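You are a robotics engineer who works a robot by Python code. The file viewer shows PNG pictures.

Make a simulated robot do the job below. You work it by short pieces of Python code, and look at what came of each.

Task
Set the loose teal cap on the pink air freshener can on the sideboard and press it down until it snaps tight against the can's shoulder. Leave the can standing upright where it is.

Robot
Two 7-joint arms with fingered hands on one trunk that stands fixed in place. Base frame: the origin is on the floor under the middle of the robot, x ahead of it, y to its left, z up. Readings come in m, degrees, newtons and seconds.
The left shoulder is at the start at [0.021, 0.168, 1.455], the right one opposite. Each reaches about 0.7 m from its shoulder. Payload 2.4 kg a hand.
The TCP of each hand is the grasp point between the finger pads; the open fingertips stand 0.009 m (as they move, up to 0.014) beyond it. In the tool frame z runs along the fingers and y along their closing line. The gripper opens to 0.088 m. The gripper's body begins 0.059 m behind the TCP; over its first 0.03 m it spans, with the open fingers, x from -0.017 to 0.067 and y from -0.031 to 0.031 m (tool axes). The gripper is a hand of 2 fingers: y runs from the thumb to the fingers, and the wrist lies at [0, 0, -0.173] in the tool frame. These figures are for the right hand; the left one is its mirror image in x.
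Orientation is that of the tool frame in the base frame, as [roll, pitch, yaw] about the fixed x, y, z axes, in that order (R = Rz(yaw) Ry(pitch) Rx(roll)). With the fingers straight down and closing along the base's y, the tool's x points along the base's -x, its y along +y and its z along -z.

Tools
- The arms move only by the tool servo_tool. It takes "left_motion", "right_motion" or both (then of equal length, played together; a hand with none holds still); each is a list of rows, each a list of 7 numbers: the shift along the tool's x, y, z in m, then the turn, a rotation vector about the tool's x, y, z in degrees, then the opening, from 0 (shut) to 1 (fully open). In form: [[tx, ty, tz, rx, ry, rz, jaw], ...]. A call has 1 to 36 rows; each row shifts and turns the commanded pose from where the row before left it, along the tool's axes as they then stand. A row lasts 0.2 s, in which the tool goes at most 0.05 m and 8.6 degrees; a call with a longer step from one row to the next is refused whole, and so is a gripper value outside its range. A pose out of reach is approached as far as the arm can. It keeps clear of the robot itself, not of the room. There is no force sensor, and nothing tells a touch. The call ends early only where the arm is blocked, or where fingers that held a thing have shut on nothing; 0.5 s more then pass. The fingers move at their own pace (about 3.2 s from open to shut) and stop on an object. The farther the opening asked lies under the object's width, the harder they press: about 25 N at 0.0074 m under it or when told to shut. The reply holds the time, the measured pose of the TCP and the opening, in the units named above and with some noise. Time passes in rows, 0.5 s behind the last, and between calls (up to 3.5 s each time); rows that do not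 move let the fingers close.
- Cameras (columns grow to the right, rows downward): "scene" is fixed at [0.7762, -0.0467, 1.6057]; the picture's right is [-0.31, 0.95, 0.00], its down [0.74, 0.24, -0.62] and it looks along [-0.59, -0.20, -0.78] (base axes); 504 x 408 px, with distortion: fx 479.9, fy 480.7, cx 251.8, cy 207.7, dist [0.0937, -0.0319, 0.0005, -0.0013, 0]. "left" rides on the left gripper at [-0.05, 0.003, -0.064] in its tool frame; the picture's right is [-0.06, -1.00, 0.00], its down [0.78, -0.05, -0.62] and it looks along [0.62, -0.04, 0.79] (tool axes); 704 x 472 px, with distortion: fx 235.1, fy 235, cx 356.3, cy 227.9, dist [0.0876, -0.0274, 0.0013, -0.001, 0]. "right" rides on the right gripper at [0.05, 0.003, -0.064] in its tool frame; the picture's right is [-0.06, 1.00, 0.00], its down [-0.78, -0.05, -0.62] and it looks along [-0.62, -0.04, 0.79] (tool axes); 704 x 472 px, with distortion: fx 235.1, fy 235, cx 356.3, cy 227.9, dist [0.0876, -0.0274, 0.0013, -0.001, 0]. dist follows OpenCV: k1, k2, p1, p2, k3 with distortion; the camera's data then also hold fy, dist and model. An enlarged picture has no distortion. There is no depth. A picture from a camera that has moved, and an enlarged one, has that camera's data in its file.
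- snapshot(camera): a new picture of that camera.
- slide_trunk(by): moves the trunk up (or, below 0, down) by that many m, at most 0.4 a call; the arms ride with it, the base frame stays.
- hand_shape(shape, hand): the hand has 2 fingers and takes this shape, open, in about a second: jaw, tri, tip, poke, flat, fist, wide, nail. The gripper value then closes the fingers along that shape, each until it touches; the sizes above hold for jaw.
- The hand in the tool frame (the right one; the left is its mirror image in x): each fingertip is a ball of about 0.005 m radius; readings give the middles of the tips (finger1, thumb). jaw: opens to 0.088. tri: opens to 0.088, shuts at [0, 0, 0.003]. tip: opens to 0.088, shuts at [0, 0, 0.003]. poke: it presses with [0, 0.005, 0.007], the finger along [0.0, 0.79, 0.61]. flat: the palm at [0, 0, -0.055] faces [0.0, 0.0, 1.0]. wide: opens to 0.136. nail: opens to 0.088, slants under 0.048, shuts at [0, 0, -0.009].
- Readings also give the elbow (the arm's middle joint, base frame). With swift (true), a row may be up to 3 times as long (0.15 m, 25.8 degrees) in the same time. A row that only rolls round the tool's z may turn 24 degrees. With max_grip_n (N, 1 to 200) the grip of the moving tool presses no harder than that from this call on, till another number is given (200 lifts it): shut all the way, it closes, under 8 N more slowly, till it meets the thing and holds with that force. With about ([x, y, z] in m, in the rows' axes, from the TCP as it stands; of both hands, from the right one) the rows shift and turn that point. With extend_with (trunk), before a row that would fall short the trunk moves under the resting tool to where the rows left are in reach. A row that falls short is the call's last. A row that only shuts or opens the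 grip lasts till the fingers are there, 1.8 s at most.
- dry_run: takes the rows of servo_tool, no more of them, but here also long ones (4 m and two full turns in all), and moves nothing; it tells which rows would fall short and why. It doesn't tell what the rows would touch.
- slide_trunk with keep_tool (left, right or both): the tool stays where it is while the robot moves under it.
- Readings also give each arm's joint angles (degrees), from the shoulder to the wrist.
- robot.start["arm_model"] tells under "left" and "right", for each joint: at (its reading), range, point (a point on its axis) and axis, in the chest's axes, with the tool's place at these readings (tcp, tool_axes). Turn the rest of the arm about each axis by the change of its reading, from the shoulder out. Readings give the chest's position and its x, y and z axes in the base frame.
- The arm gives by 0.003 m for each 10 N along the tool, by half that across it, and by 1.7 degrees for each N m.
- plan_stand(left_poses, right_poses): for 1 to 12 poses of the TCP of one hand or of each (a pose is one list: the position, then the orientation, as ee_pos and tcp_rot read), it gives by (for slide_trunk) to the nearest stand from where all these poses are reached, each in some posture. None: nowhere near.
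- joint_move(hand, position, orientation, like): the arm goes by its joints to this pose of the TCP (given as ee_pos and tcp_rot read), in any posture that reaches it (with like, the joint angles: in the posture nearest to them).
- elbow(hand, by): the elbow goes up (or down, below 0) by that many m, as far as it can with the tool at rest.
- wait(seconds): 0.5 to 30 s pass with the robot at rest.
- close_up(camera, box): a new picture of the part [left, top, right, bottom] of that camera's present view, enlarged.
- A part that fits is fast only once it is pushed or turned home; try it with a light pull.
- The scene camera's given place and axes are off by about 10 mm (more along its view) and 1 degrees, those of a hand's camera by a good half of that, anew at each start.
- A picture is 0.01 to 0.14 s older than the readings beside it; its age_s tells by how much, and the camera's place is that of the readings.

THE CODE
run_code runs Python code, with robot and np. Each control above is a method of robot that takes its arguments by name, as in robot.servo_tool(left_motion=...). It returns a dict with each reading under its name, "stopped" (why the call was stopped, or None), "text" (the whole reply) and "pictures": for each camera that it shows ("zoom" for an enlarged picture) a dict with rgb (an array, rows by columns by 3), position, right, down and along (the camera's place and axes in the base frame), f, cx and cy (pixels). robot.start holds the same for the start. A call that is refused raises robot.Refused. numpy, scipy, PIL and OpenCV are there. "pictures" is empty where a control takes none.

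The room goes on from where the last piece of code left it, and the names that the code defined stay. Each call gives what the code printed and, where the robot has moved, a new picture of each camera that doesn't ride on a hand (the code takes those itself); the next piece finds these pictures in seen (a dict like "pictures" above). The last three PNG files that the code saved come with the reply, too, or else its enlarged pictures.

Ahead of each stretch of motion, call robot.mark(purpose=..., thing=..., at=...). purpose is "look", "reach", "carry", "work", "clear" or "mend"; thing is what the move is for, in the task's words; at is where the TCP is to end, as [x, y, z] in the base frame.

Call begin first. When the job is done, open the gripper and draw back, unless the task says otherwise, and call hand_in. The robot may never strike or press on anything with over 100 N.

Request:
begin()

```text
The code runs in /workdir/runs/start0.
time_s: 0.0
left_ee_pos: [0.3574, -0.0144, 1.1217]
left_tcp_rot: [179.9, -0.1, -180.0]
left_width: 0.088
left_shape: jaw
left_fingertips: [[0.0, 0.0493, 0.0029], [0.0004, -0.0501, 0.0029]]
left_joint angles: [23.7, -9.6, -28.2, 88.5, 3.4, -113.6, 120.9]
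left_elbow: [0.1494, 0.1084, 1.2231]
right_ee_pos: [0.2723, -0.3991, 1.2162]
right_tcp_rot: [180.0, -0.1, 179.9]
right_width: 0.0878
right_shape: jaw
right_fingertips: [[-0.0001, 0.0489, 0.0036], [0.0005, -0.0484, 0.0029]]
right_joint angles: [-26.0, 77.3, 22.1, 110.1, 77.6, -89.6, -75.1]
right_elbow: [0.0206, -0.4308, 1.3996]
trunk travel left (down, up): [-0.683, 0.167]
chest position: [0.0041, -0.0012, 1.4551]
chest axes: [[1.0, 0.0004, -0.0056], [-0.0004, 1.0, 0.002], [0.0056, -0.002, 1.0]]
at 0 s; pictures: scene
```

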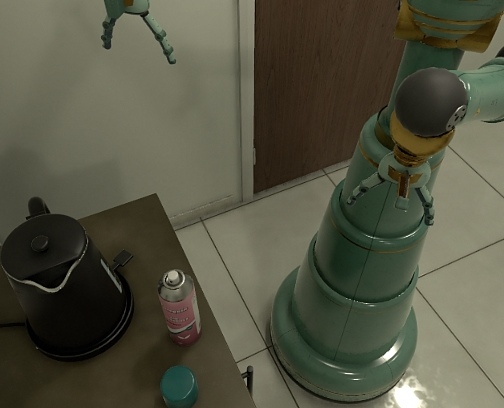

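```python
from PIL import Image
import json
print({k:(v if k not in('pictures',) else list(v)) for k,v in robot.start.items()})
s=robot.start['pictures']['scene']
print({k:v for k,v in s.items() if k!='rgb'})
def save(p,n): Image.fromarray(p['rgb']).save(n)
z1=robot.close_up(camera='scene',box=[120,255,250,408]); print(z1['text']); z1=z1['pictures']['zoom']; save(z1,'z1.png')
print({k:v for k,v in z1.items() if k!='rgb'})
L0=robot.snapshot(camera='left')['pictures']['left']; save(L0,'l0.png')
R0=robot.snapshot(camera='right')['pictures']['right']; save(R0,'r0.png')
print({k:v for k,v in L0.items() if k!='rgb'})
print({k:v for k,v in R0.items() if k!='rgb'})
```

```text
{'stopped': None, 'text': 'time_s: 0.0\nleft_ee_pos: [0.3574, -0.0144, 1.1217]\nleft_tcp_rot: [179.9, -0.1, -180.0]\nleft_width: 0.088\nleft_shape: jaw\nleft_fingertips: [[0.0, 0.0493, 0.0029], [0.0004, -0.0501, 0.0029]]\nleft_joint angles: [23.7, -9.6, -28.2, 88.5, 3.4, -113.6, 120.9]\nleft_elbow: [0.1494, 0.1084, 1.2231]\nright_ee_pos: [0.2723, -0.3991, 1.2162]\nright_tcp_rot: [180.0, -0.1, 179.9]\nright_width: 0.0878\nright_shape: jaw\nright_fingertips: [[-0.0001, 0.0489, 0.0036], [0.0005, -0.0484, 0.0029]]\nright_joint angles: [-26.0, 77.3, 22.1, 110.1, 77.6, -89.6, -75.1]\nright_elbow: [0.0206, -0.4308, 1.3996]\ntrunk travel left (down, up): [-0.683, 0.167]\nchest position: [0.0041, -0.0012, 1.4551]\nchest axes: [[1.0, 0.0004, -0.0056], [-0.0004, 1.0, 0.002], [0.0056, -0.002, 1.0]]', 'time_s': 0.0, 'left_ee_pos': [0.3574, -0.0144, 1.1217], 'left_tcp_rot': [179.9, -0.1, -180.0], 'left_width': 0.088, 'left_shape': 'jaw', 'left_fingertips': [[0.0, 0.0493, 0.0029], [0.0004, -0.0501, 0.0029]], 'left_joint angles': [23.7, -9.6, -28.2, 88.5, 3.4, -113.6, 120.9], 'left_elbow': [0.1494, 0.1084, 1.2231], 'right_ee_pos':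 [0.2723, -0.3991, 1.2162], 'right_tcp_rot': [180.0, -0.1, 179.9], 'right_width': 0.0878, 'right_shape': 'jaw', 'right_fingertips': [[-0.0001, 0.0489, 0.0036], [0.0005, -0.0484, 0.0029]], 'right_joint angles': [-26.0, 77.3, 22.1, 110.1, 77.6, -89.6, -75.1], 'right_elbow': [0.0206, -0.4308, 1.3996], 'trunk travel left (down, up)': [-0.683, 0.167], 'chest position': [0.0041, -0.0012, 1.4551], 'chest axes': [[1.0, 0.0004, -0.0056], [-0.0004, 1.0, 0.002], [0.0056, -0.002, 1.0]], 'pictures': ['scene', 'right', 'left'], 'arm_model': {'left': {'at': [23.74, -9.59, -28.21, 88.54, 3.41, -113.56, 120.91], 'range': [[-66.0, 170.0], [-23.0, 147.0], [-147.0, 147.0], [2.0, 144.0], [-164.0, 164.0], [-115.0, 115.0], [-172.0, 172.0]], 'point': [[0.0169, 0.1067, 0.0002], [0.0169, 0.1708, 0.0], [0.0493, 0.1571, -0.0731], [0.146, 0.1124, -0.2319], [0.2191, 0.0706, -0.2245], [0.3521, -0.009, -0.1555], [0.3525, -0.0092, -0.2105]], 'axis': [[0.0, -1.0, 0.002], [0.9146, 0.0008, 0.4045], [-0.3988, 0.1684, 0.9014], [-0.4917, -0.869, -0.0552], [-0.7839, 0.4694, -0.4064], [-0.5134, -0.8582, -0.0009], [-0.0066, 0.0029, 1.0]], 'slides': [False, False, False, False, False, False, False], 'tcp': [0.3533, -0.0095, -0.3286], 'tool_axes': [[-1.0, -0.0004, -0.0066], [-0.0004, 1.0, -0.0029], [0.0066, -0.0029, -1.0]]}, 'right': {'at': [-25.96, 77.26, 22.12, 110.07, 77.56, -89.62, -75.14], 'range': [[-66.0, 170.0], [-23.0, 147.0], [-147.0, 147.0], [2.0, 144.0], [-164.0, 164.0], [-115.0, 115.0], [-172.0, 172.0]], 'point': [[0.0169, -0.1008, 0.0006], [0.0169, -0.1649, 0.0007], [0.0091, -0.244, -0.0152], [0.0182, -0.431, -0.0544], [0.1023, -0.4365, -0.0603], [0.2664, -0.3929, -0.0605], [0.2667, -0.3931, -0.1155]], 'axis': [[0.0, -1.0, 0.002], [-0.9, 0.0009, 0.4359], [-0.0962, -0.9758, -0.1966], [0.055, -0.2024,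 0.9778], [0.9665, 0.2567, -0.0012], [0.2567, -0.9665, 0.0058], [0.0067, -0.0042, -1.0]], 'slides': [False, False, False, False, False, False, False], 'tcp': [0.2675, -0.3936, -0.2336], 'tool_axes': [[-1.0, -0.0004, -0.0067], [-0.0003, 1.0, -0.0042], [0.0067, -0.0042, -1.0]]}}}
{'position': array([ 0.7762, -0.0467,  1.6057]), 'right': array([-0.3135,  0.9496,  0.    ]), 'down': array([ 0.7416,  0.2448, -0.6246]), 'along': array([-0.5931, -0.1958, -0.7809]), 'f': 479.9, 'cx': 251.8, 'cy': 207.7, 'fy': 480.7, 'dist': array([ 0.0937, -0.0319,  0.0005, -0.0013,  0.    ]), 'model': 'radial', 'age_s': 0.017}
2.72 times; it has an f, cx and cy of its own
{'position': array([ 0.7762, -0.0467,  1.6057]), 'right': array([-0.3135,  0.9496,  0.    ]), 'down': array([ 0.7416,  0.2448, -0.6246]), 'along': array([-0.5931, -0.1958, -0.7809]), 'f': 1305.5, 'cx': 432.0, 'cy': -127.5, 'age_s': 0.017}
{'position': array([ 0.4064, -0.0121,  1.1865]), 'right': array([ 0.0622, -0.998 , -0.0013]), 'down': array([-0.7836, -0.0495,  0.6193]), 'along': array([-0.6182, -0.0375, -0.7852]), 'f': 235.1, 'cx': 356.3, 'cy': 227.9, 'fy': 235.0, 'dist': array([ 0.0876, -0.0274,  0.0013, -0.001 ,  0.    ]), 'model': 'radial', 'age_s': 0.023}
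{'position': array([ 0.223 , -0.3957,  1.2815]), 'right': array([ 0.0609,  0.9981, -0.0018]), 'down': array([ 0.7862, -0.0468,  0.6162]), 'along': array([ 0.615 , -0.0389, -0.7875]), 'f': 235.1, 'cx': 356.3, 'cy': 227.9, 'fy': 235.0, 'dist': array([ 0.0876, -0.0274,  0.0013, -0.001 ,  0.    ]), 'model': 'radial', 'age_s': 0.046}
at 0 s; pictures: z1.png, l0.png, r0.png
```

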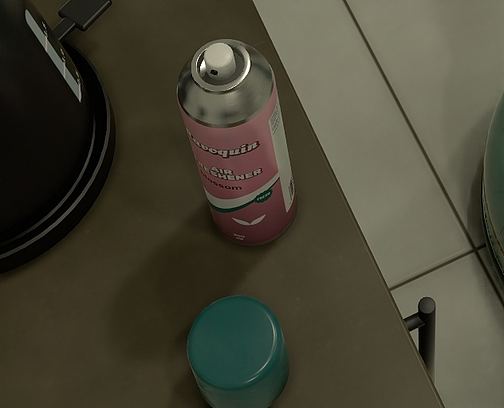

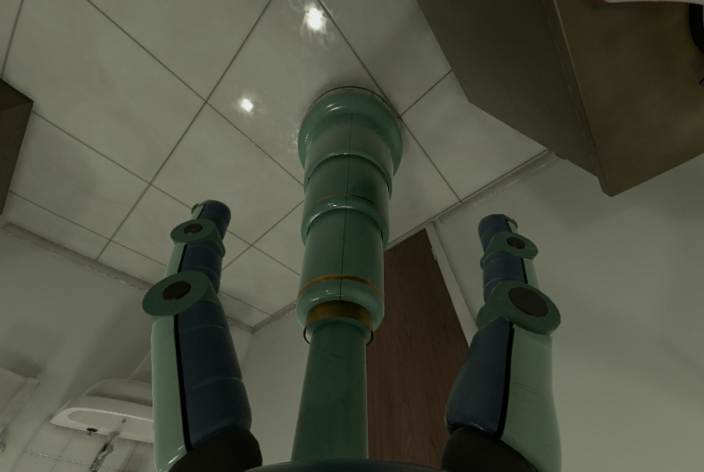

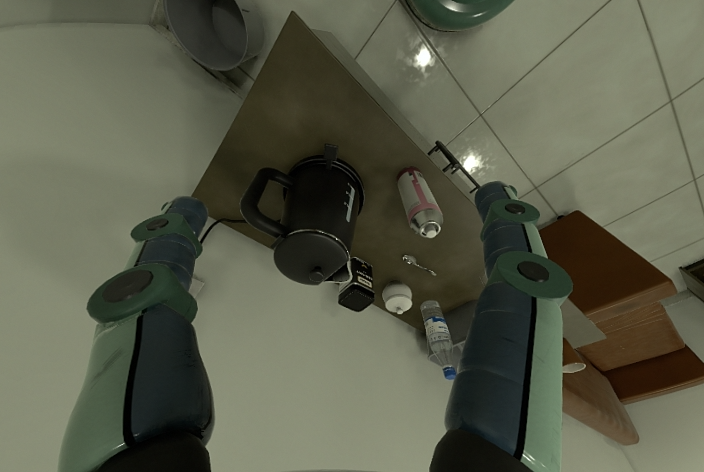

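```python
def zoom(cam,box,n=None):
    p=robot.close_up(camera=cam,box=box)['pictures']['zoom']
    if n: save(p,n)
    print(n,{k:(np.round(v,4) if k!='model' else v) for k,v in p.items() if k!='rgb'},p['rgb'].shape)
    return p
za=zoom('scene',[135,262,225,352],'a.png')
zb=zoom('scene',[140,345,218,408],'b.png')
zc=zoom('right',[360,160,480,245],'c.png')
```

```text
a.png {'position': array([ 0.7762, -0.0467,  1.6057]), 'right': array([-0.3135,  0.9496,  0.    ]), 'down': array([ 0.7416,  0.2448, -0.6246]), 'along': array([-0.5931, -0.1958, -0.7809]), 'f': np.float64(2202.0), 'cx': np.float64(578.6), 'cy': np.float64(-247.2), 'age_s': np.float64(0.017)} (408, 504, 3)
b.png {'position': array([ 0.7762, -0.0467,  1.6057]), 'right': array([-0.3135,  0.9496,  0.    ]), 'down': array([ 0.7416,  0.2448, -0.6246]), 'along': array([-0.5931, -0.1958, -0.7809]), 'f': np.float64(3134.6), 'cx': np.float64(720.4), 'cy': np.float64(-880.7), 'age_s': np.float64(0.017)} (408, 504, 3)
c.png {'position': array([ 0.223 , -0.3957,  1.2815]), 'right': array([ 0.0609,  0.9981, -0.0018]), 'down': array([ 0.7862, -0.0468,  0.6162]), 'along': array([ 0.615 , -0.0389, -0.7875]), 'f': np.float64(1315.6), 'cx': np.float64(2.5), 'cy': np.float64(377.8), 'age_s': np.float64(0.046)} (474, 704, 3)
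at 0 s; pictures: a.png, b.png, c.png
```

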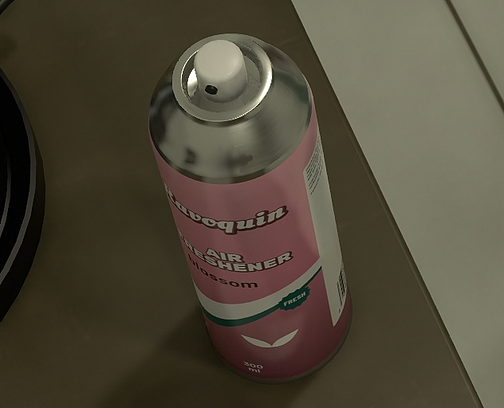

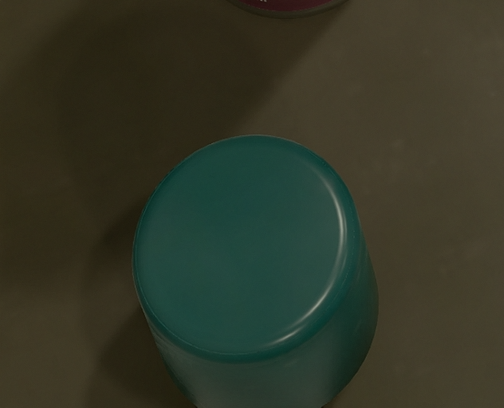

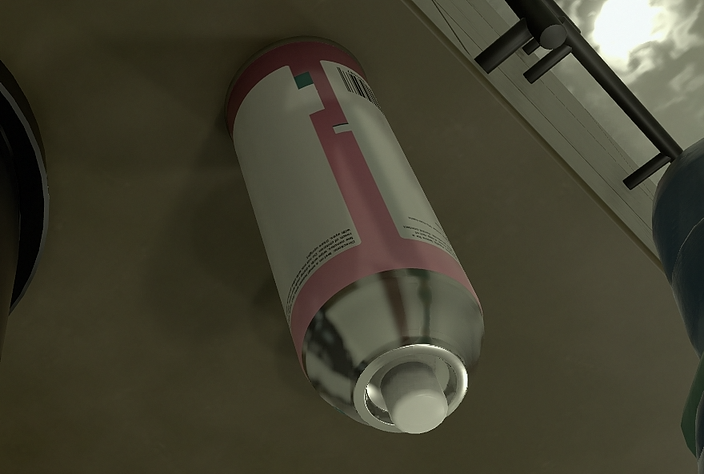

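```python
import cv2
from scipy.spatial.transform import Rotation as Rot
def ray(p,u,v):
    if 'dist' in p and p.get('dist') is not None:
        K=np.array([[p['f'],0,p['cx']],[0,p.get('fy',p['f']),p['cy']],[0,0,1]])
        x,y=cv2.undistortPoints(np.array([[[u,v]]],float),K,np.array(p['dist']))[0,0]
    else:
        x,y=(u-p['cx'])/p['f'],(v-p['cy'])/p['f']
    d=p['along']+x*p['right']+y*p['down']
    return np.array(p['position']),d/np.linalg.norm(d)
def proj(p,X):
    X=np.atleast_2d(X)-p['position']
    c=np.stack([X@p['right'],X@p['down'],X@p['along']],1)
    if 'dist' in p and p.get('dist') is not None:
        K=np.array([[p['f'],0,p['cx']],[0,p.get('fy',p['f']),p['cy']],[0,0,1]])
        return cv2.projectPoints(c,np.zeros(3),np.zeros(3),K,np.array(p['dist']))[0][:,0]
    return np.stack([c[:,0]/c[:,2]*p['f']+p['cx'],c[:,1]/c[:,2]*p['f']+p['cy']],1)
def tri(*obs):
    A=np.zeros((3,3));b=np.zeros(3);rs=[ray(*o) for o in obs]
    for o,d in rs:
        M=np.eye(3)-np.outer(d,d);A+=M;b+=M@o
    X=np.linalg.solve(A,b)
    return X,[np.linalg.norm(np.cross(X-o,d)) for o,d in rs]
def onz(p,u,v,z):
    o,d=ray(p,u,v);return o+d*(z-o[2])/d[2]
np.set_printoptions(precision=4,suppress=True)
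print('nozzle',tri((za,217,57),(zc,418,411)))
print('ring',tri((za,222.5,77),(zc,411,388)))
print('corner',tri((s,156,193),(R0,293,10)))
print('corner',tri((s,156,193),(R0,293,10),(L0,611,196)))
print('knob',tri((s,39.5,243),(R0,316,278)))
```

```text
nozzle (array([ 0.4671, -0.2825,  0.987 ]), [np.float64(0.009820981711094532), np.float64(0.009820981711094433)])
ring (array([ 0.4677, -0.2817,  0.9756]), [np.float64(0.009749444356160828), np.float64(0.009749444356160812)])
corner (array([ 0.1832, -0.4799,  0.7841]), [np.float64(0.010982812111426897), np.float64(0.010982812111426663)])
corner (array([ 0.1932, -0.478 ,  0.7976]), [np.float64(0.015633001850343897), np.float64(0.010126253032042808), np.float64(0.01154753032623223)])
knob (array([ 0.4988, -0.4652,  1.0391]), [np.float64(0.01110241672711478), np.float64(0.011102416727114775)])
at 0 s; pictures: none, as the robot has not moved
```

```python
print('cap top',onz(zb,246,247,0.845))
for n,uv,z in [('spoon',(409,260),.8),('spoon2',(436,274),.8),('sugar',(397,296),.83),('bottle base',(430,308),.8),('tin',(357,297),.9)]:
    print(n,onz(R0,*uv,z))
zs_r=zoom('scene',[90,0,190,80],'a.png')
zs_l=zoom('scene',[335,150,445,239],'b.png')
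zc2=zoom('right',[330,230,560,390],'c.png')
```

```text
cap top [ 0.5653 -0.2369  0.845 ]
spoon [ 0.7257 -0.2745  0.8   ]
spoon2 [ 0.79   -0.1895  0.8   ]
sugar [ 0.8517 -0.3079  0.83  ]
bottle base [ 0.9654 -0.1861  0.8   ]
tin [ 0.753  -0.4268  0.9   ]
a.png {'position': array([ 0.7762, -0.0467,  1.6057]), 'right': array([-0.3135,  0.9496,  0.    ]), 'down': array([ 0.7416,  0.2448, -0.6246]), 'along': array([-0.5931, -0.1958, -0.7809]), 'f': np.float64(2455.8), 'cx': np.float64(814.1), 'cy': np.float64(1046.3), 'age_s': np.float64(0.017)} (408, 504, 3)
b.png {'position': array([ 0.7762, -0.0467,  1.6057]), 'right': array([-0.3135,  0.9496,  0.    ]), 'down': array([ 0.7416,  0.2448, -0.6246]), 'along': array([-0.5931, -0.1958, -0.7809]), 'f': np.float64(2211.9), 'cx': np.float64(-379.0), 'cy': np.float64(264.6), 'age_s': np.float64(0.017)} (408, 504, 3)
c.png {'position': array([ 0.223 , -0.3957,  1.2815]), 'right': array([ 0.0609,  0.9981, -0.0018]), 'down': array([ 0.7862, -0.0468,  0.6162]), 'along': array([ 0.615 , -0.0389, -0.7875]), 'f': np.float64(720.0), 'cx': np.float64(93.6), 'cy': np.float64(-5.5), 'age_s': np.float64(0.046)} (474, 704, 3)
at 0 s; pictures: a.png, b.png, c.png
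```

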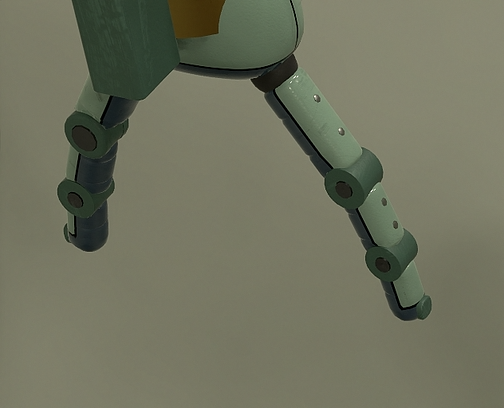

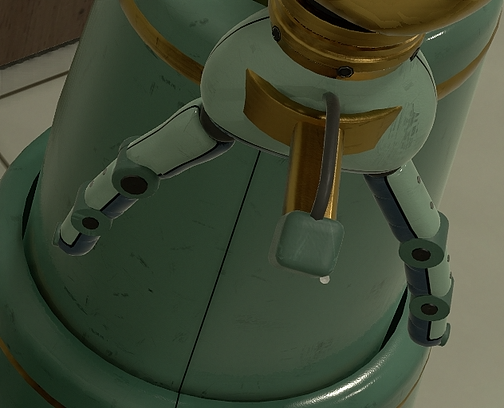

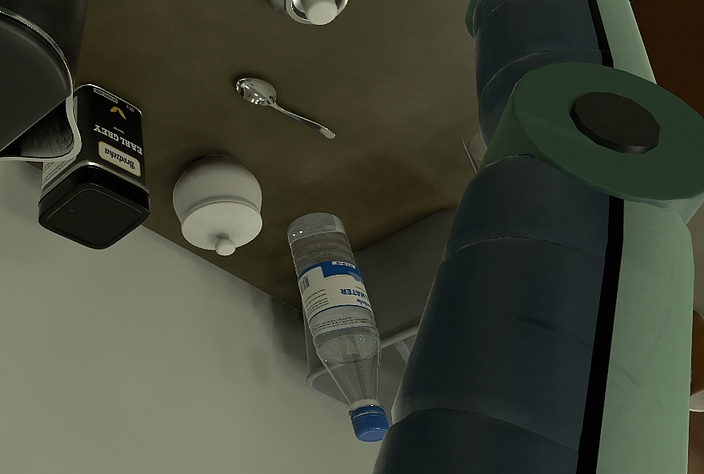

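```python
def Rm(rpy): return Rot.from_euler('xyz',rpy,degrees=True).as_matrix()
st=robot.start
def tips(r,h):
    return np.array(r[h+'_ee_pos'])+np.array(r[h+'_fingertips'])@Rm(r[h+'_tcp_rot']).T
print(proj(zs_r,tips(st,'right')),proj(zs_l,tips(st,'left')))
print(proj(R0,tips(st,'right')),proj(L0,tips(st,'left')))
zf1=zoom('right',[120,170,240,250],'a.png')
zf2=zoom('right',[440,160,560,240],'b.png')
print(proj(zf1,tips(st,'right')),proj(zf2,tips(st,'right')))
Image.fromarray(s['rgb']).resize((1512,1224),Image.BICUBIC).save('c.png')
```

```text
[[333.0693 299.2972]
 [ 15.5904 230.8781]] [[374.9032 313.1848]
 [ 21.5565 225.8924]]
[[497.4239 211.4781]
 [219.305  224.3273]] [[208.219  210.812 ]
 [494.7826 226.111 ]]
a.png {'position': array([ 0.223 , -0.3957,  1.2815]), 'right': array([ 0.0609,  0.9981, -0.0018]), 'down': array([ 0.7862, -0.0468,  0.6162]), 'along': array([ 0.615 , -0.0389, -0.7875]), 'f': np.float64(1422.8), 'cx': np.float64(1370.4), 'cy': np.float64(342.8), 'age_s': np.float64(0.046)} (474, 704, 3)
b.png {'position': array([ 0.223 , -0.3957,  1.2815]), 'right': array([ 0.0609,  0.9981, -0.0018]), 'down': array([ 0.7862, -0.0468,  0.6162]), 'along': array([ 0.615 , -0.0389, -0.7875]), 'f': np.float64(1412.1), 'cx': np.float64(-481.4), 'cy': np.float64(402.0), 'age_s': np.float64(0.046)} (474, 704, 3)
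[[2203.4801  245.2471]
 [ 563.1483  321.1466]] [[  345.415    305.1807]
 [-1282.5809   380.5094]]
at 0 s; pictures: a.png, b.png, c.png
```

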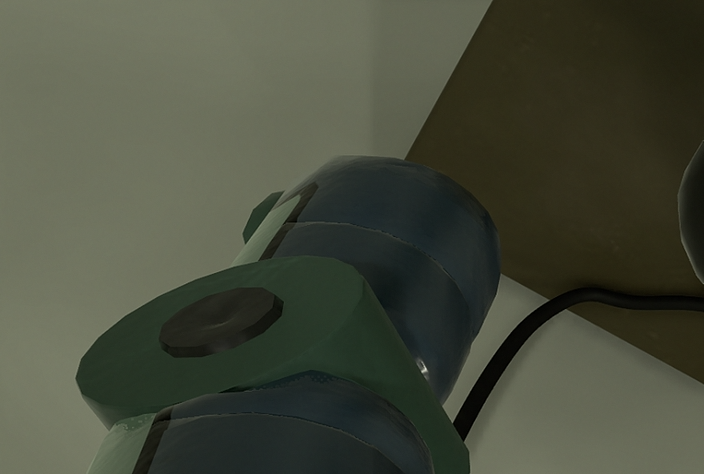

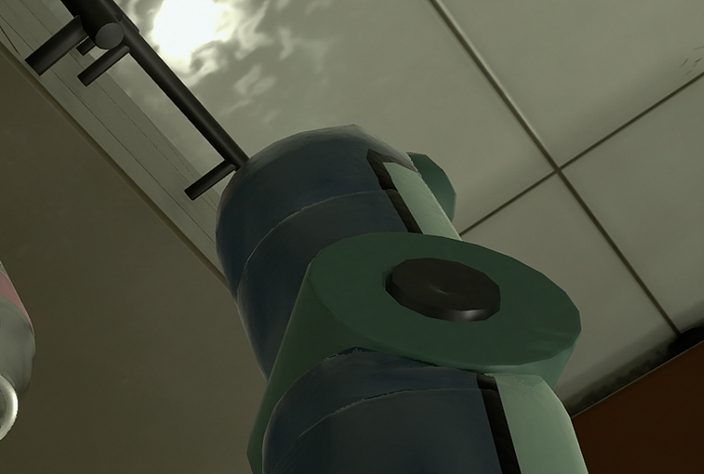

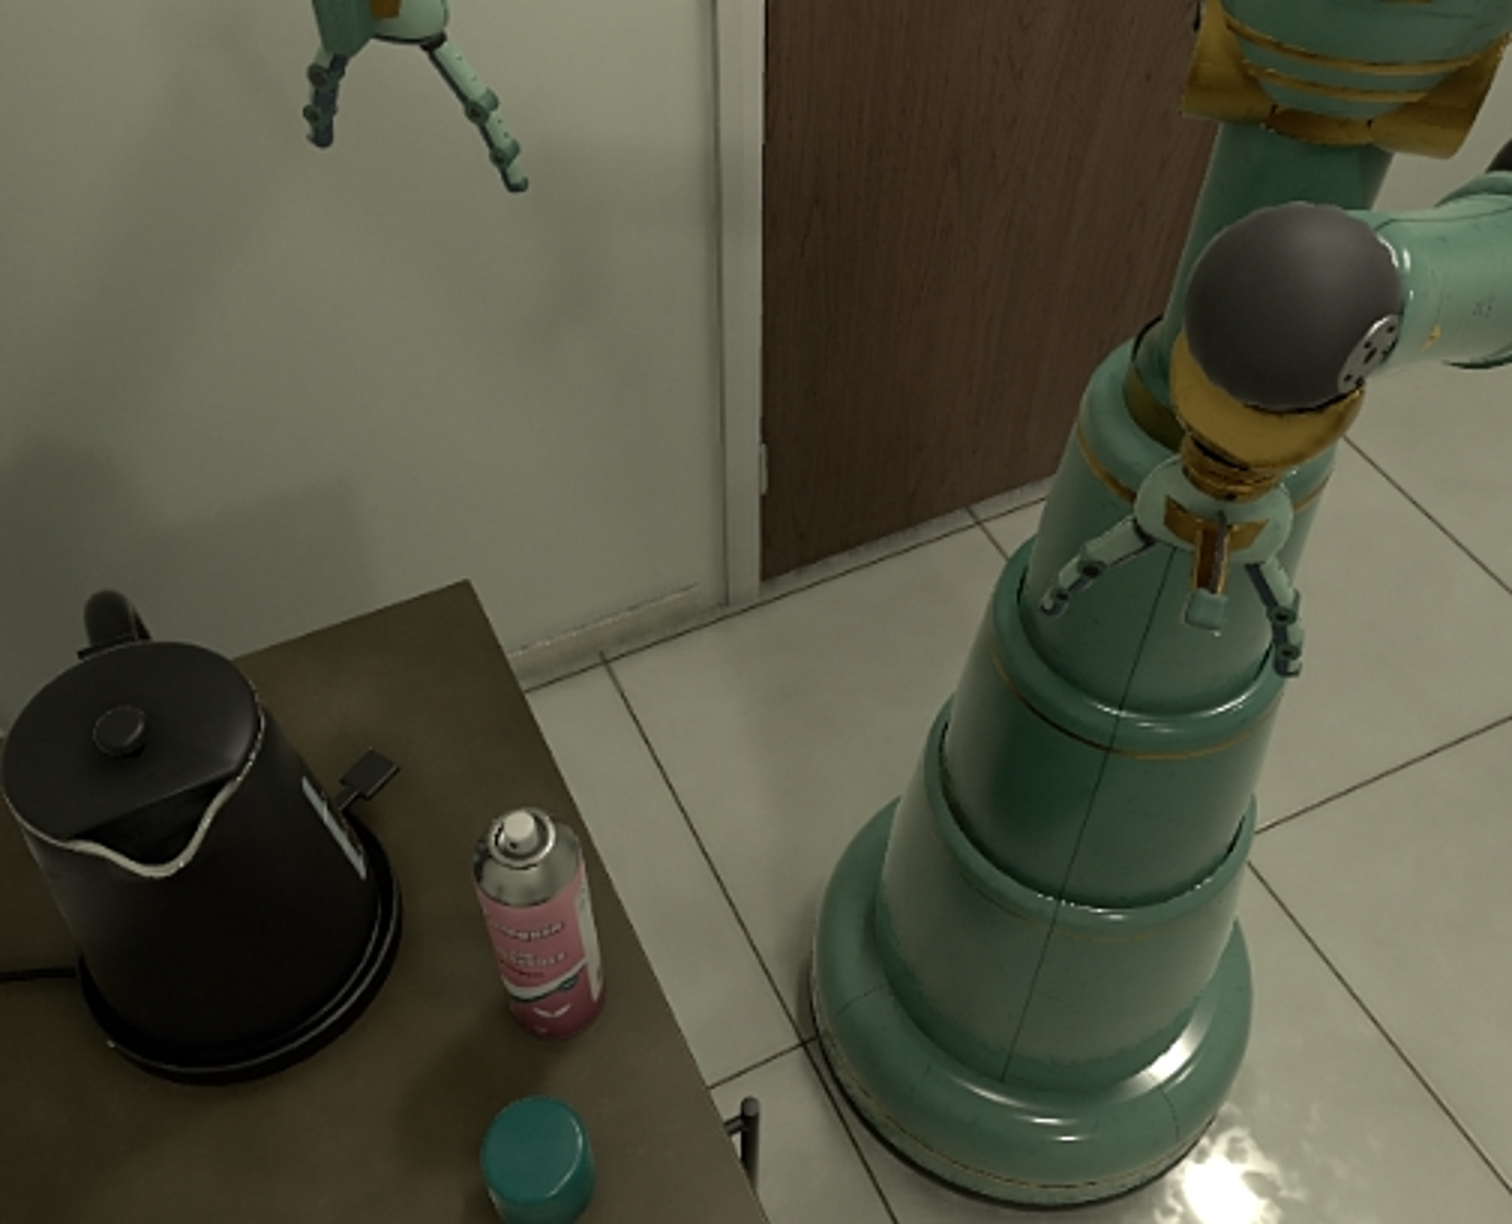

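```python
from scipy.optimize import least_squares
# camera corrections in camera's own axes: t(3), rotvec(3)
def corr(p,c):
    A=np.stack([p['right'],p['down'],p['along']],1)
    U,_,Vt=np.linalg.svd(A);A=U@Vt
    B=A@Rot.from_rotvec(c[3:]).as_matrix()
    q=dict(p);q['position']=p['position']+A@c[:3];q['right'],q['down'],q['along']=B.T
    return q
for p in (s,za,zb,z1,zs_r,zs_l): p['cam']='scene'
for p in (R0,zc,zc2,zf1,zf2): p['cam']='right'
L0['cam']='left'
tr,tl=tips(st,'right'),tips(st,'left')
tr=np.array(st['right_ee_pos'])+np.array([[0,.049,.003],[0,-.05,.003]])@Rm(st['right_tcp_rot']).T
known=[(zs_r,(404,303),tr[0],.001),(zs_r,(90,235),tr[1],.001),(zs_l,(425,333),tl[0],.0012),(zs_l,(73,241),tl[1],.0012),
(zf2,(322,222),tr[0],.001),(zf1,(392,252),tr[1],.001),(L0,(213,216),tl[0],.001),(L0,(497,230),tl[1],.001)]
pts={'nozzle':[(za,(217,57)),(zc,(418,411))],'ring':[(za,(222.5,77)),(zc,(411,388))],
'corner':[(s,(156,193)),(R0,(293,10)),(L0,(611,196))],'knob':[(s,(39.3,243)),(R0,(316,278))],
'h1':[(z1,(427,303)),(zc,(552,37))],
}
zfix={}
def ba(verbose=True):
    names=list(pts)
    X0=np.concatenate([tri(*[(p,*uv) for p,uv in pts[n]])[0] for n in names])
    def un(x): return {'scene':x[:6],'right':x[6:12],'left':x[12:18]},x[18:].reshape(-1,3)
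    def e(p,uv,X,C):
        q=corr(p,C[p['cam']]);o,d=ray(q,*uv);w=(X-o)-d*((X-o)@d)
        return w
    def res(x):
        C,X=un(x);r=[]
        r+=list(C['scene']/np.array([.007,.007,.012,.012,.012,.012]))
        for h in('right','left'): r+=list(C[h]/np.array([.004,.004,.007,.007,.007,.007]))
        for p,uv,P,sg in known: r+=list(e(p,uv,P,C)/sg)
        for n,P in zip(names,X):
            for p,uv in pts[n]:
                dist=np.linalg.norm(P-p['position'])
                r+=list(e(p,uv,P,C)/np.hypot(.0005+(.001*dist if p['cam']!='scene' else 0),dist/p['f']))
            if n in zfix: r.append((P[2]-zfix[n])/.001)
        return np.array(r)
    o=least_squares(res,np.concatenate([np.zeros(18),X0]))
    C,X=un(o.x);sd=np.sqrt(np.diag(np.linalg.inv(o.jac.T@o.jac)))
    if verbose:
        print('cost',o.cost)
        for i,k in enumerate(C): print(k,C[k][:3],np.degrees(C[k][3:]),'sd',sd[6*i:6*i+3],np.degrees(sd[6*i+3:6*i+6]))
        for i,(n,P) in enumerate(zip(names,X)): print(n,P,'sd',sd[18+3*i:21+3*i],[round(1000*np.linalg.norm(e(p,uv,P,C)),1).item() for p,uv in pts[n]])
        print([round(1000*np.linalg.norm(e(p,uv,P,C)),1).item() for p,uv,P,sg in known])
    return C,dict(zip(names,X))
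C,X=ba()
zb_=corr(zb,C['scene']);za_=corr(za,C['scene'])
zt=X['corner'][2]
print('capt',onz(zb_,246,247,zt+.05),np.linalg.norm(onz(zb_,133,262,zt+.05)-onz(zb_,360,235,zt+.05)))
print('canbase',onz(za_,280,312,zt))
for uv in [(270,346.5),(201,218.5),(323,169.5)]:
    P=onz(corr(s,C['scene']),*uv,0);print(P,proj(corr(R0,C['right']),P),proj(corr(L0,C['left']),P))
Image.fromarray(R0['rgb']).resize((1408,944),Image.BICUBIC).save('a.png')
Image.fromarray(L0['rgb']).resize((1408,944),Image.BICUBIC).save('b.png')
```

```text
cost 6.698616375604658
scene [-0.0064 -0.0044 -0.0054] [-0.2205 -0.816  -0.8182] sd [0.0041 0.0043 0.0021] [0.3667 0.327  0.1569]
right [0.0042 0.0041 0.0056] [-0.0466  0.4956 -0.2301] sd [0.001  0.0008 0.0013] [0.3354 0.2691 0.3103]
left [-0.0007 -0.0017 -0.0005] [-0.1635 -0.231   0.197 ] sd [0.001  0.0009 0.0014] [0.3566 0.3205 0.3157]
nozzle [ 0.4723 -0.2863  0.9932] sd [0.0014 0.0013 0.0022] [0.1, 0.1]
ring [ 0.4731 -0.2855  0.982 ] sd [0.0015 0.0013 0.0023] [0.0, 0.0]
corner [ 0.1985 -0.4832  0.796 ] sd [0.0033 0.0037 0.0063] [1.1, 2.0, 1.9]
knob [ 0.5102 -0.4674  1.0413] sd [0.0019 0.0021 0.0026] [0.4, 0.5]
h1 [ 0.4775 -0.1646  0.74  ] sd [0.0026 0.0017 0.0052] [0.2, 0.4]
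[0.8, 0.7, 0.5, 0.6, 0.5, 0.2, 0.2, 0.2]
capt [ 0.573  -0.2492  0.846 ] 0.0549251644958778
canbase [ 0.4719 -0.2875  0.796 ]
[ 0.13  -0.218  0.   ] [[399.6235  -2.3387]] [[397.9751 117.8555]]
[-0.3022 -0.6642  0.    ] [[ 252.5241 -177.5527]] [[461.6345 201.9489]]
[-0.7448 -0.2487  0.    ] [[ 147.976  3833.1585]] [[381.112  252.8951]]
at 0 s; pictures: a.png, b.png
```

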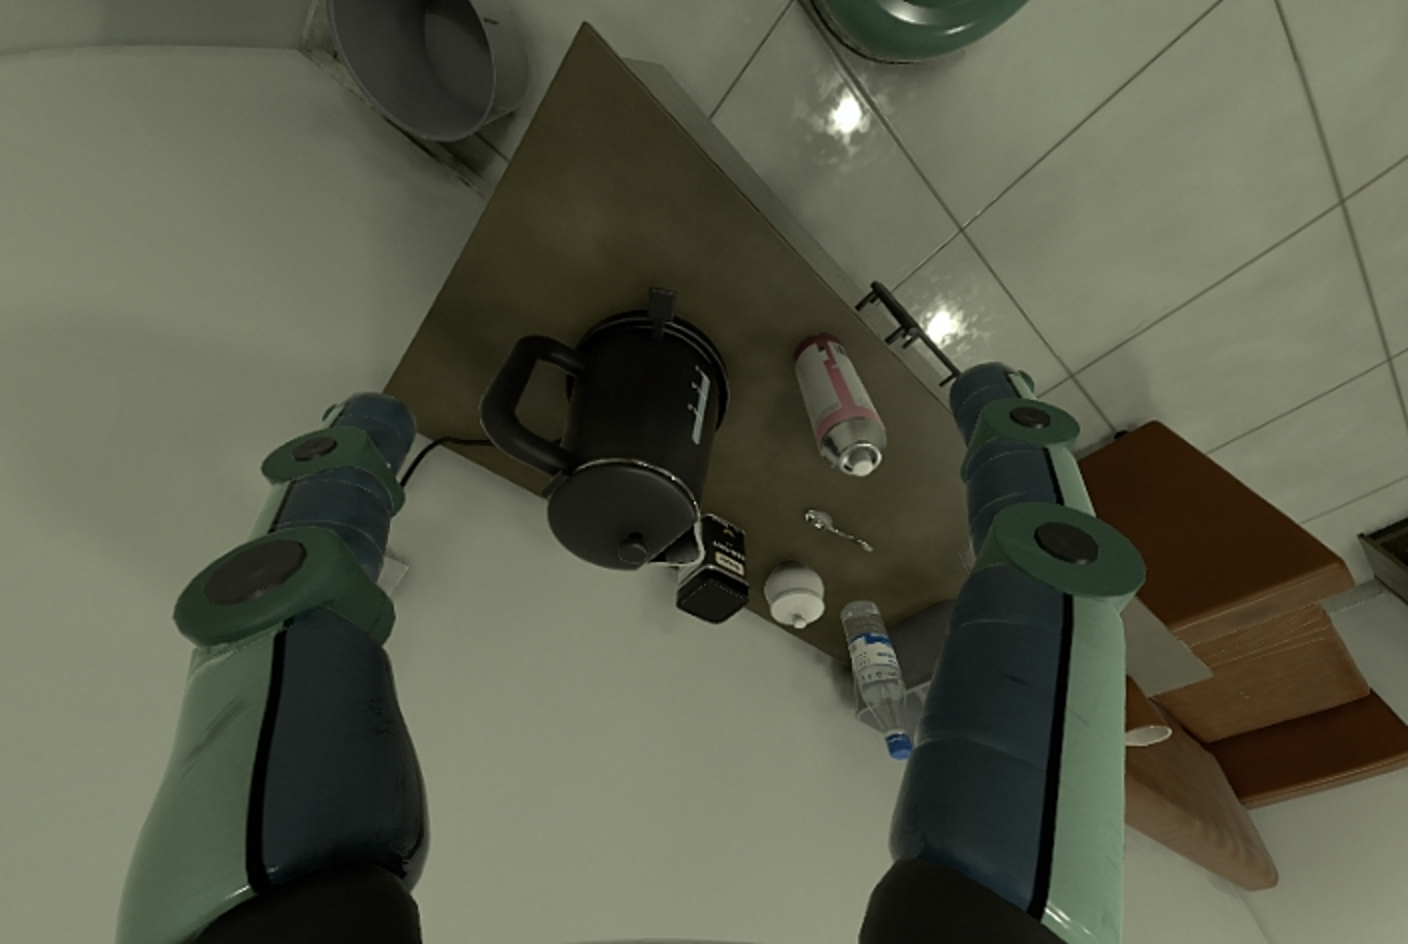

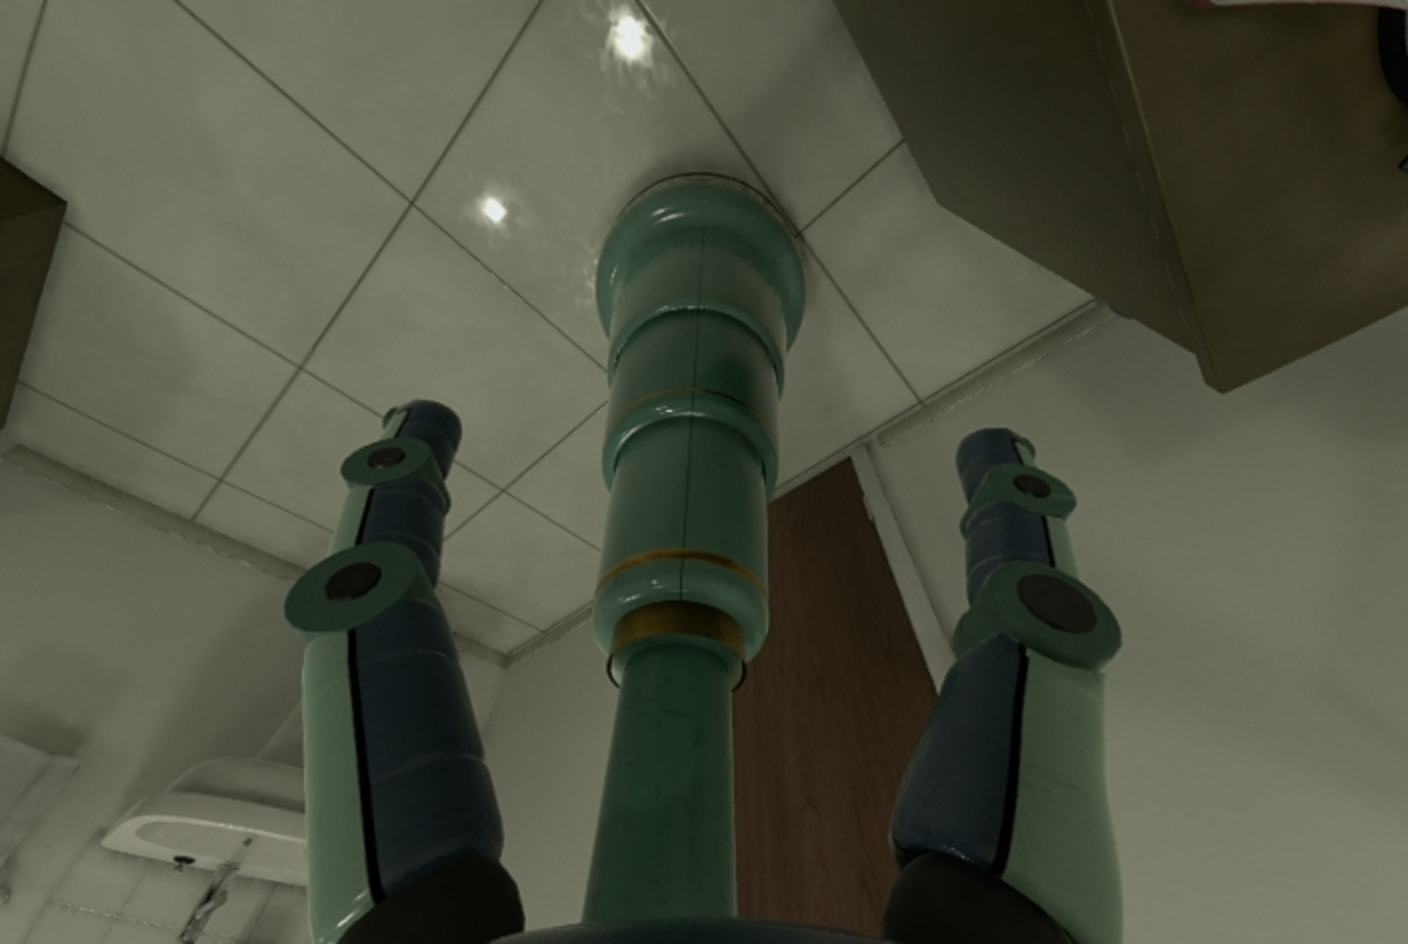

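```python
pts['f1']=[(s,(270,346.5)),(L0,(398.5,117.5))];zfix['f1']=0
pts['f2']=[(s,(201,218.5)),(L0,(461.3,201.5))];zfix['f2']=0
C,X=ba()
def toolR(az,tilt):
    # fingers point down, leaning by tilt toward azimuth az; camera on the robot's (lower) side
    return Rot.from_euler('z',az,degrees=True).as_matrix()@Rot.from_euler('y',-tilt,degrees=True).as_matrix()@np.diag([-1,1,-1.])
def rpy(R): return Rot.from_matrix(R).as_euler('xyz',degrees=True)
cap=np.array([.573,-.249,.83]);can=np.array([.4725,-.286,.99])
for az,t in [(0,0),(-40,0),(-40,15),(-40,30),(-40,45),(-20,20),(90,0),(180,0),(-90,0)]:
    R=toolR(az,t)
    r=robot.plan_stand(right_poses=[list(cap)+list(rpy(R)),list(can+[0,0,.06])+list(rpy(R)),list(can)+list(rpy(R))])
    print(az,t,r['text'])
```

```text
cost 6.800760813131538
scene [-0.0063 -0.0048 -0.0054] [-0.2556 -0.8255 -0.8069] sd [0.0035 0.0035 0.002 ] [0.2983 0.2793 0.1504]
right [0.0042 0.0041 0.0056] [-0.054   0.4812 -0.2311] sd [0.001  0.0008 0.0013] [0.331  0.2492 0.3055]
left [-0.0007 -0.0017 -0.0005] [-0.2057 -0.2277  0.165 ] sd [0.001  0.0008 0.0013] [0.309  0.2657 0.2899]
nozzle [ 0.4724 -0.2863  0.9932] sd [0.0014 0.0012 0.0022] [0.1, 0.1]
ring [ 0.4731 -0.2856  0.982 ] sd [0.0014 0.0012 0.0022] [0.0, 0.0]
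corner [ 0.1985 -0.4833  0.7958] sd [0.0032 0.0033 0.0056] [1.1, 2.0, 1.8]
knob [ 0.5102 -0.4675  1.0413] sd [0.0019 0.002  0.0026] [0.4, 0.5]
h1 [ 0.4777 -0.1647  0.7399] sd [0.0024 0.0016 0.0049] [0.2, 0.4]
f1 [ 0.1308 -0.2186  0.    ] sd [0.0069 0.0056 0.001 ] [0.6, 1.3]
f2 [-0.3009 -0.6634 -0.    ] sd [0.009  0.0077 0.001 ] [0.6, 1.7]
[0.8, 0.7, 0.5, 0.6, 0.5, 0.2, 0.2, 0.2]
0 0 by: None
-40 0 by: None
-40 15 by: -0.4
-40 30 by: -0.5
-40 45 by: -0.5
-20 20 by: -0.4
90 0 by: None
180 0 by: None
-90 0 by: None
at 0 s; pictures: scene
```

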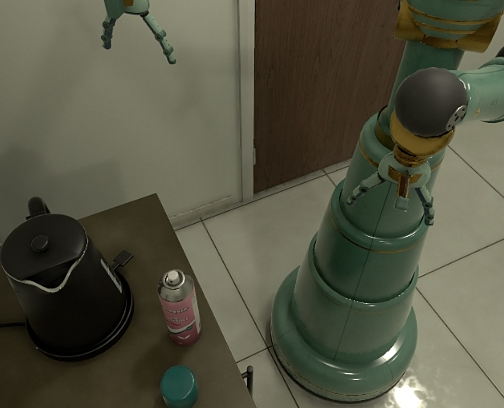

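```python
AM=st['arm_model']['right']
def fk(q,AM=AM):
    R=np.eye(3);t=np.zeros(3);P=[]
    for i in range(7):
        p=np.array(AM['point'][i]);a=np.array(AM['axis'][i]);a/=np.linalg.norm(a)
        P.append(R@p+t)
        Ri=Rot.from_rotvec(a*np.radians(q[i]-AM['at'][i])).as_matrix()
        t=t+R@(p-Ri@p);R=R@Ri
    return R@np.array(AM['tcp'])+t,R@np.array(AM['tool_axes']).T,np.array(P)
def rows_along(p0,R0_,poses,jaw):
    rows=[];p=np.array(p0,float);R=R0_
    for i,(p1,R1) in enumerate(poses):
        j=jaw[i] if hasattr(jaw,'__len__') else jaw
        rows.append([*(R.T@(p1-p)),*Rot.from_matrix(R.T@R1).as_rotvec(degrees=True),j]);p=p1;R=R1
    return [[float(v) for v in r] for r in rows]
def line(p0,Ra,p1,Rb,n,ease=True):
    w=Rot.from_matrix(Ra.T@Rb).as_rotvec();out=[]
    for i in range(1,n+1):
        t=i/n
        if ease:t=.5*t+.5*(3*t*t-2*t**3)
        out.append((np.array(p0)+(np.array(p1)-np.array(p0))*t,Ra@Rot.from_rotvec(w*t).as_matrix()))
    return out
p0=np.array(st['right_ee_pos']);Rs=Rm(st['right_tcp_rot'])
for az,t,by in [(-35,40,.32),(-35,40,.36),(-35,40,.40),(-40,30,.40),(-40,45,.36)]:
    R=toolR(az,t);up=np.array([0,0,by])
    pre=cap-R[:,2]*.05+[0,0,.04]
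    poses=line(p0,Rs,pre+up,R,12)+line(pre+up,R,cap+up,R,3)+line(cap+up,R,cap+up+[0,0,.22],R,6)+line(cap+up+[0,0,.22],R,can+up+[0,0,.06],R,4)+[(can+up-[0,0,.02],R)]
    r=robot.dry_run(right_motion=rows_along(p0,Rs,poses,1))
    print(az,t,by,r['text'],'\n')
```

```text
-35 40 0.32 every row is in reach
right fingertips at the last pose, as now bent (base frame): [[0.501, -0.245, 1.289], [0.444, -0.325, 1.289]] 

-35 40 0.36 every row is in reach
right fingertips at the last pose, as now bent (base frame): [[0.501, -0.245, 1.329], [0.444, -0.325, 1.33]] 

-35 40 0.4 every row is in reach
right fingertips at the last pose, as now bent (base frame): [[0.501, -0.245, 1.369], [0.444, -0.325, 1.37]] 

-40 30 0.4 every row is in reach
right fingertips at the last pose, as now bent (base frame): [[0.504, -0.247, 1.368], [0.44, -0.322, 1.369]] 

-40 45 0.36 every row is in reach
right fingertips at the last pose, as now bent (base frame): [[0.504, -0.248, 1.329], [0.441, -0.323, 1.33]]
at 0 s; pictures: scene
```

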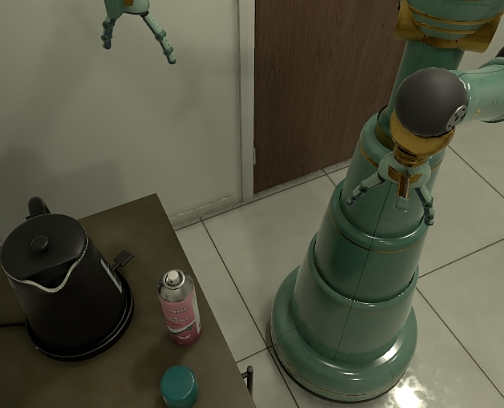

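```python
def circ(c,r,n=180,R=np.eye(3)):
    a=np.linspace(0,2*np.pi,n,endpoint=False)
    return np.array(c)+r*np.stack([np.cos(a),np.sin(a),0*a],1)@R.T
def cd(p,uvs,c,r,R=np.eye(3)):
    P=proj(p,circ(c,r,360,R)).astype(np.float64);out=[]
    A=P;B=np.roll(P,-1,0);D=B-A;L=(D*D).sum(1)
    for uv in uvs:
        t=np.clip(((uv-A)*D).sum(1)/L,0,1);d=np.linalg.norm(A+D*t[:,None]-uv,axis=1);i=d.argmin()
        w=uv-A[i];out.append(d[i]*np.sign(D[i,0]*w[1]-D[i,1]*w[0]))
    return out
def overlay(p,cs,n,k=2,gain=1.3):
    im=cv2.resize(np.clip(p['rgb']*gain,0,255).astype(np.uint8),None,fx=k,fy=k,interpolation=cv2.INTER_CUBIC)
    q=corr(p,C[p['cam']])
    for c in cs:
        for u,v in proj(q,circ(c[0],c[1],72,*c[2:])):
            if abs(u)<1e4 and abs(v)<1e4: cv2.circle(im,(int(round((u+.5)*k-.5)),int(round((v+.5)*k-.5))),1,(255,255,0),-1)
    Image.fromarray(im).save(n)
zb_=corr(zb,C['scene']);za_=corr(za,C['scene']);zc_=corr(zc,C['right'])
sh_a=np.array([(149,125),(160,155),(185,176),(220,184),(260,176),(295,150),(313,112)],float)
sh_c=np.array([(303,345),(315,310),(350,281),(405,268),(450,278),(478,302)],float)
bs_a=np.array([(222,366),(245,380),(275,384),(310,374),(338,350),(351,322)],float)
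bs_c=np.array([(226,105),(237,72),(265,47),(305,37),(340,45),(362,65)],float)
rg_a=np.array([(172,82),(190,113),(222,121),(256,106),(273,72),(258,42),(226,33),(188,49)],float)
rg_c=np.array([(355,395),(375,360),(420,344),(455,355),(468,382),(455,410),(375,425)],float)
def f(x):
    cx,cy,z0,z1_,r,z2,r2=x
    return cd(za_,sh_a,(cx,cy,z1_),r)+cd(zc_,sh_c,(cx,cy,z1_),r)+cd(za_,bs_a,(cx,cy,z0),r)+cd(zc_,bs_c,(cx,cy,z0),r)+cd(za_,rg_a,(cx,cy,z2),r2)+cd(zc_,rg_c,(cx,cy,z2),r2)
o=least_squares(f,[.4725,-.286,.796,.96,.027,.98,.016]);print(o.x,np.round(o.fun,1));canfit=o.x
zt=canfit[2]-.0005
tp=np.array([(133,260),(150,200),(190,155),(250,135),(310,152),(345,190),(150,322),(190,355),(235,364),(290,350)],float)
bt=np.array([(379,300),(374,340),(355,378),(330,403)],float)
def f(x):
    cx,cy,h,r=x
    return cd(zb_,tp,(cx,cy,zt+h),r)+cd(zb_,bt,(cx,cy,zt),r)
o=least_squares(f,[.573,-.249,.05,.027]);print(o.x,np.round(o.fun,1));capfit=o.x
overlay(zb,[((*capfit[:2],zt),capfit[3]),((*capfit[:2],zt+capfit[2]),capfit[3])],'a.png',gain=2)
cc=[((*canfit[:2],canfit[2]),canfit[4]),((*canfit[:2],canfit[3]),canfit[4]),((*canfit[:2],canfit[5]),canfit[6])]
overlay(za,cc,'b.png');overlay(zc,cc,'c.png')
```

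```text
[ 0.4734 -0.2858  0.7963  0.9602  0.0275  0.9824  0.0163] [-1.5 -1.1 -0.7 -0.8 -0.7 -0.4  1.2 -1.7  2.1  2.  -0.3 -2.  -1.   6.4
  3.7  0.7 -1.5 -1.9 -0.8  1.   0.5 -0.8 -2.2 -1.   1.8 -0.7 -0.9  0.3
  0.3  1.8  2.3  1.  -0.6 -1.4 -0.   0.5 -0.3  0.   0.4 -2.2]
[ 0.5737 -0.2489  0.0518  0.0274] [-1.1 -1.1  1.2  1.4 -1.  -1.8  0.7  0.5 -0.1 -0.2  1.6  0.6  0.  -0.7]
at 0 s; pictures: a.png, b.png, c.png
```

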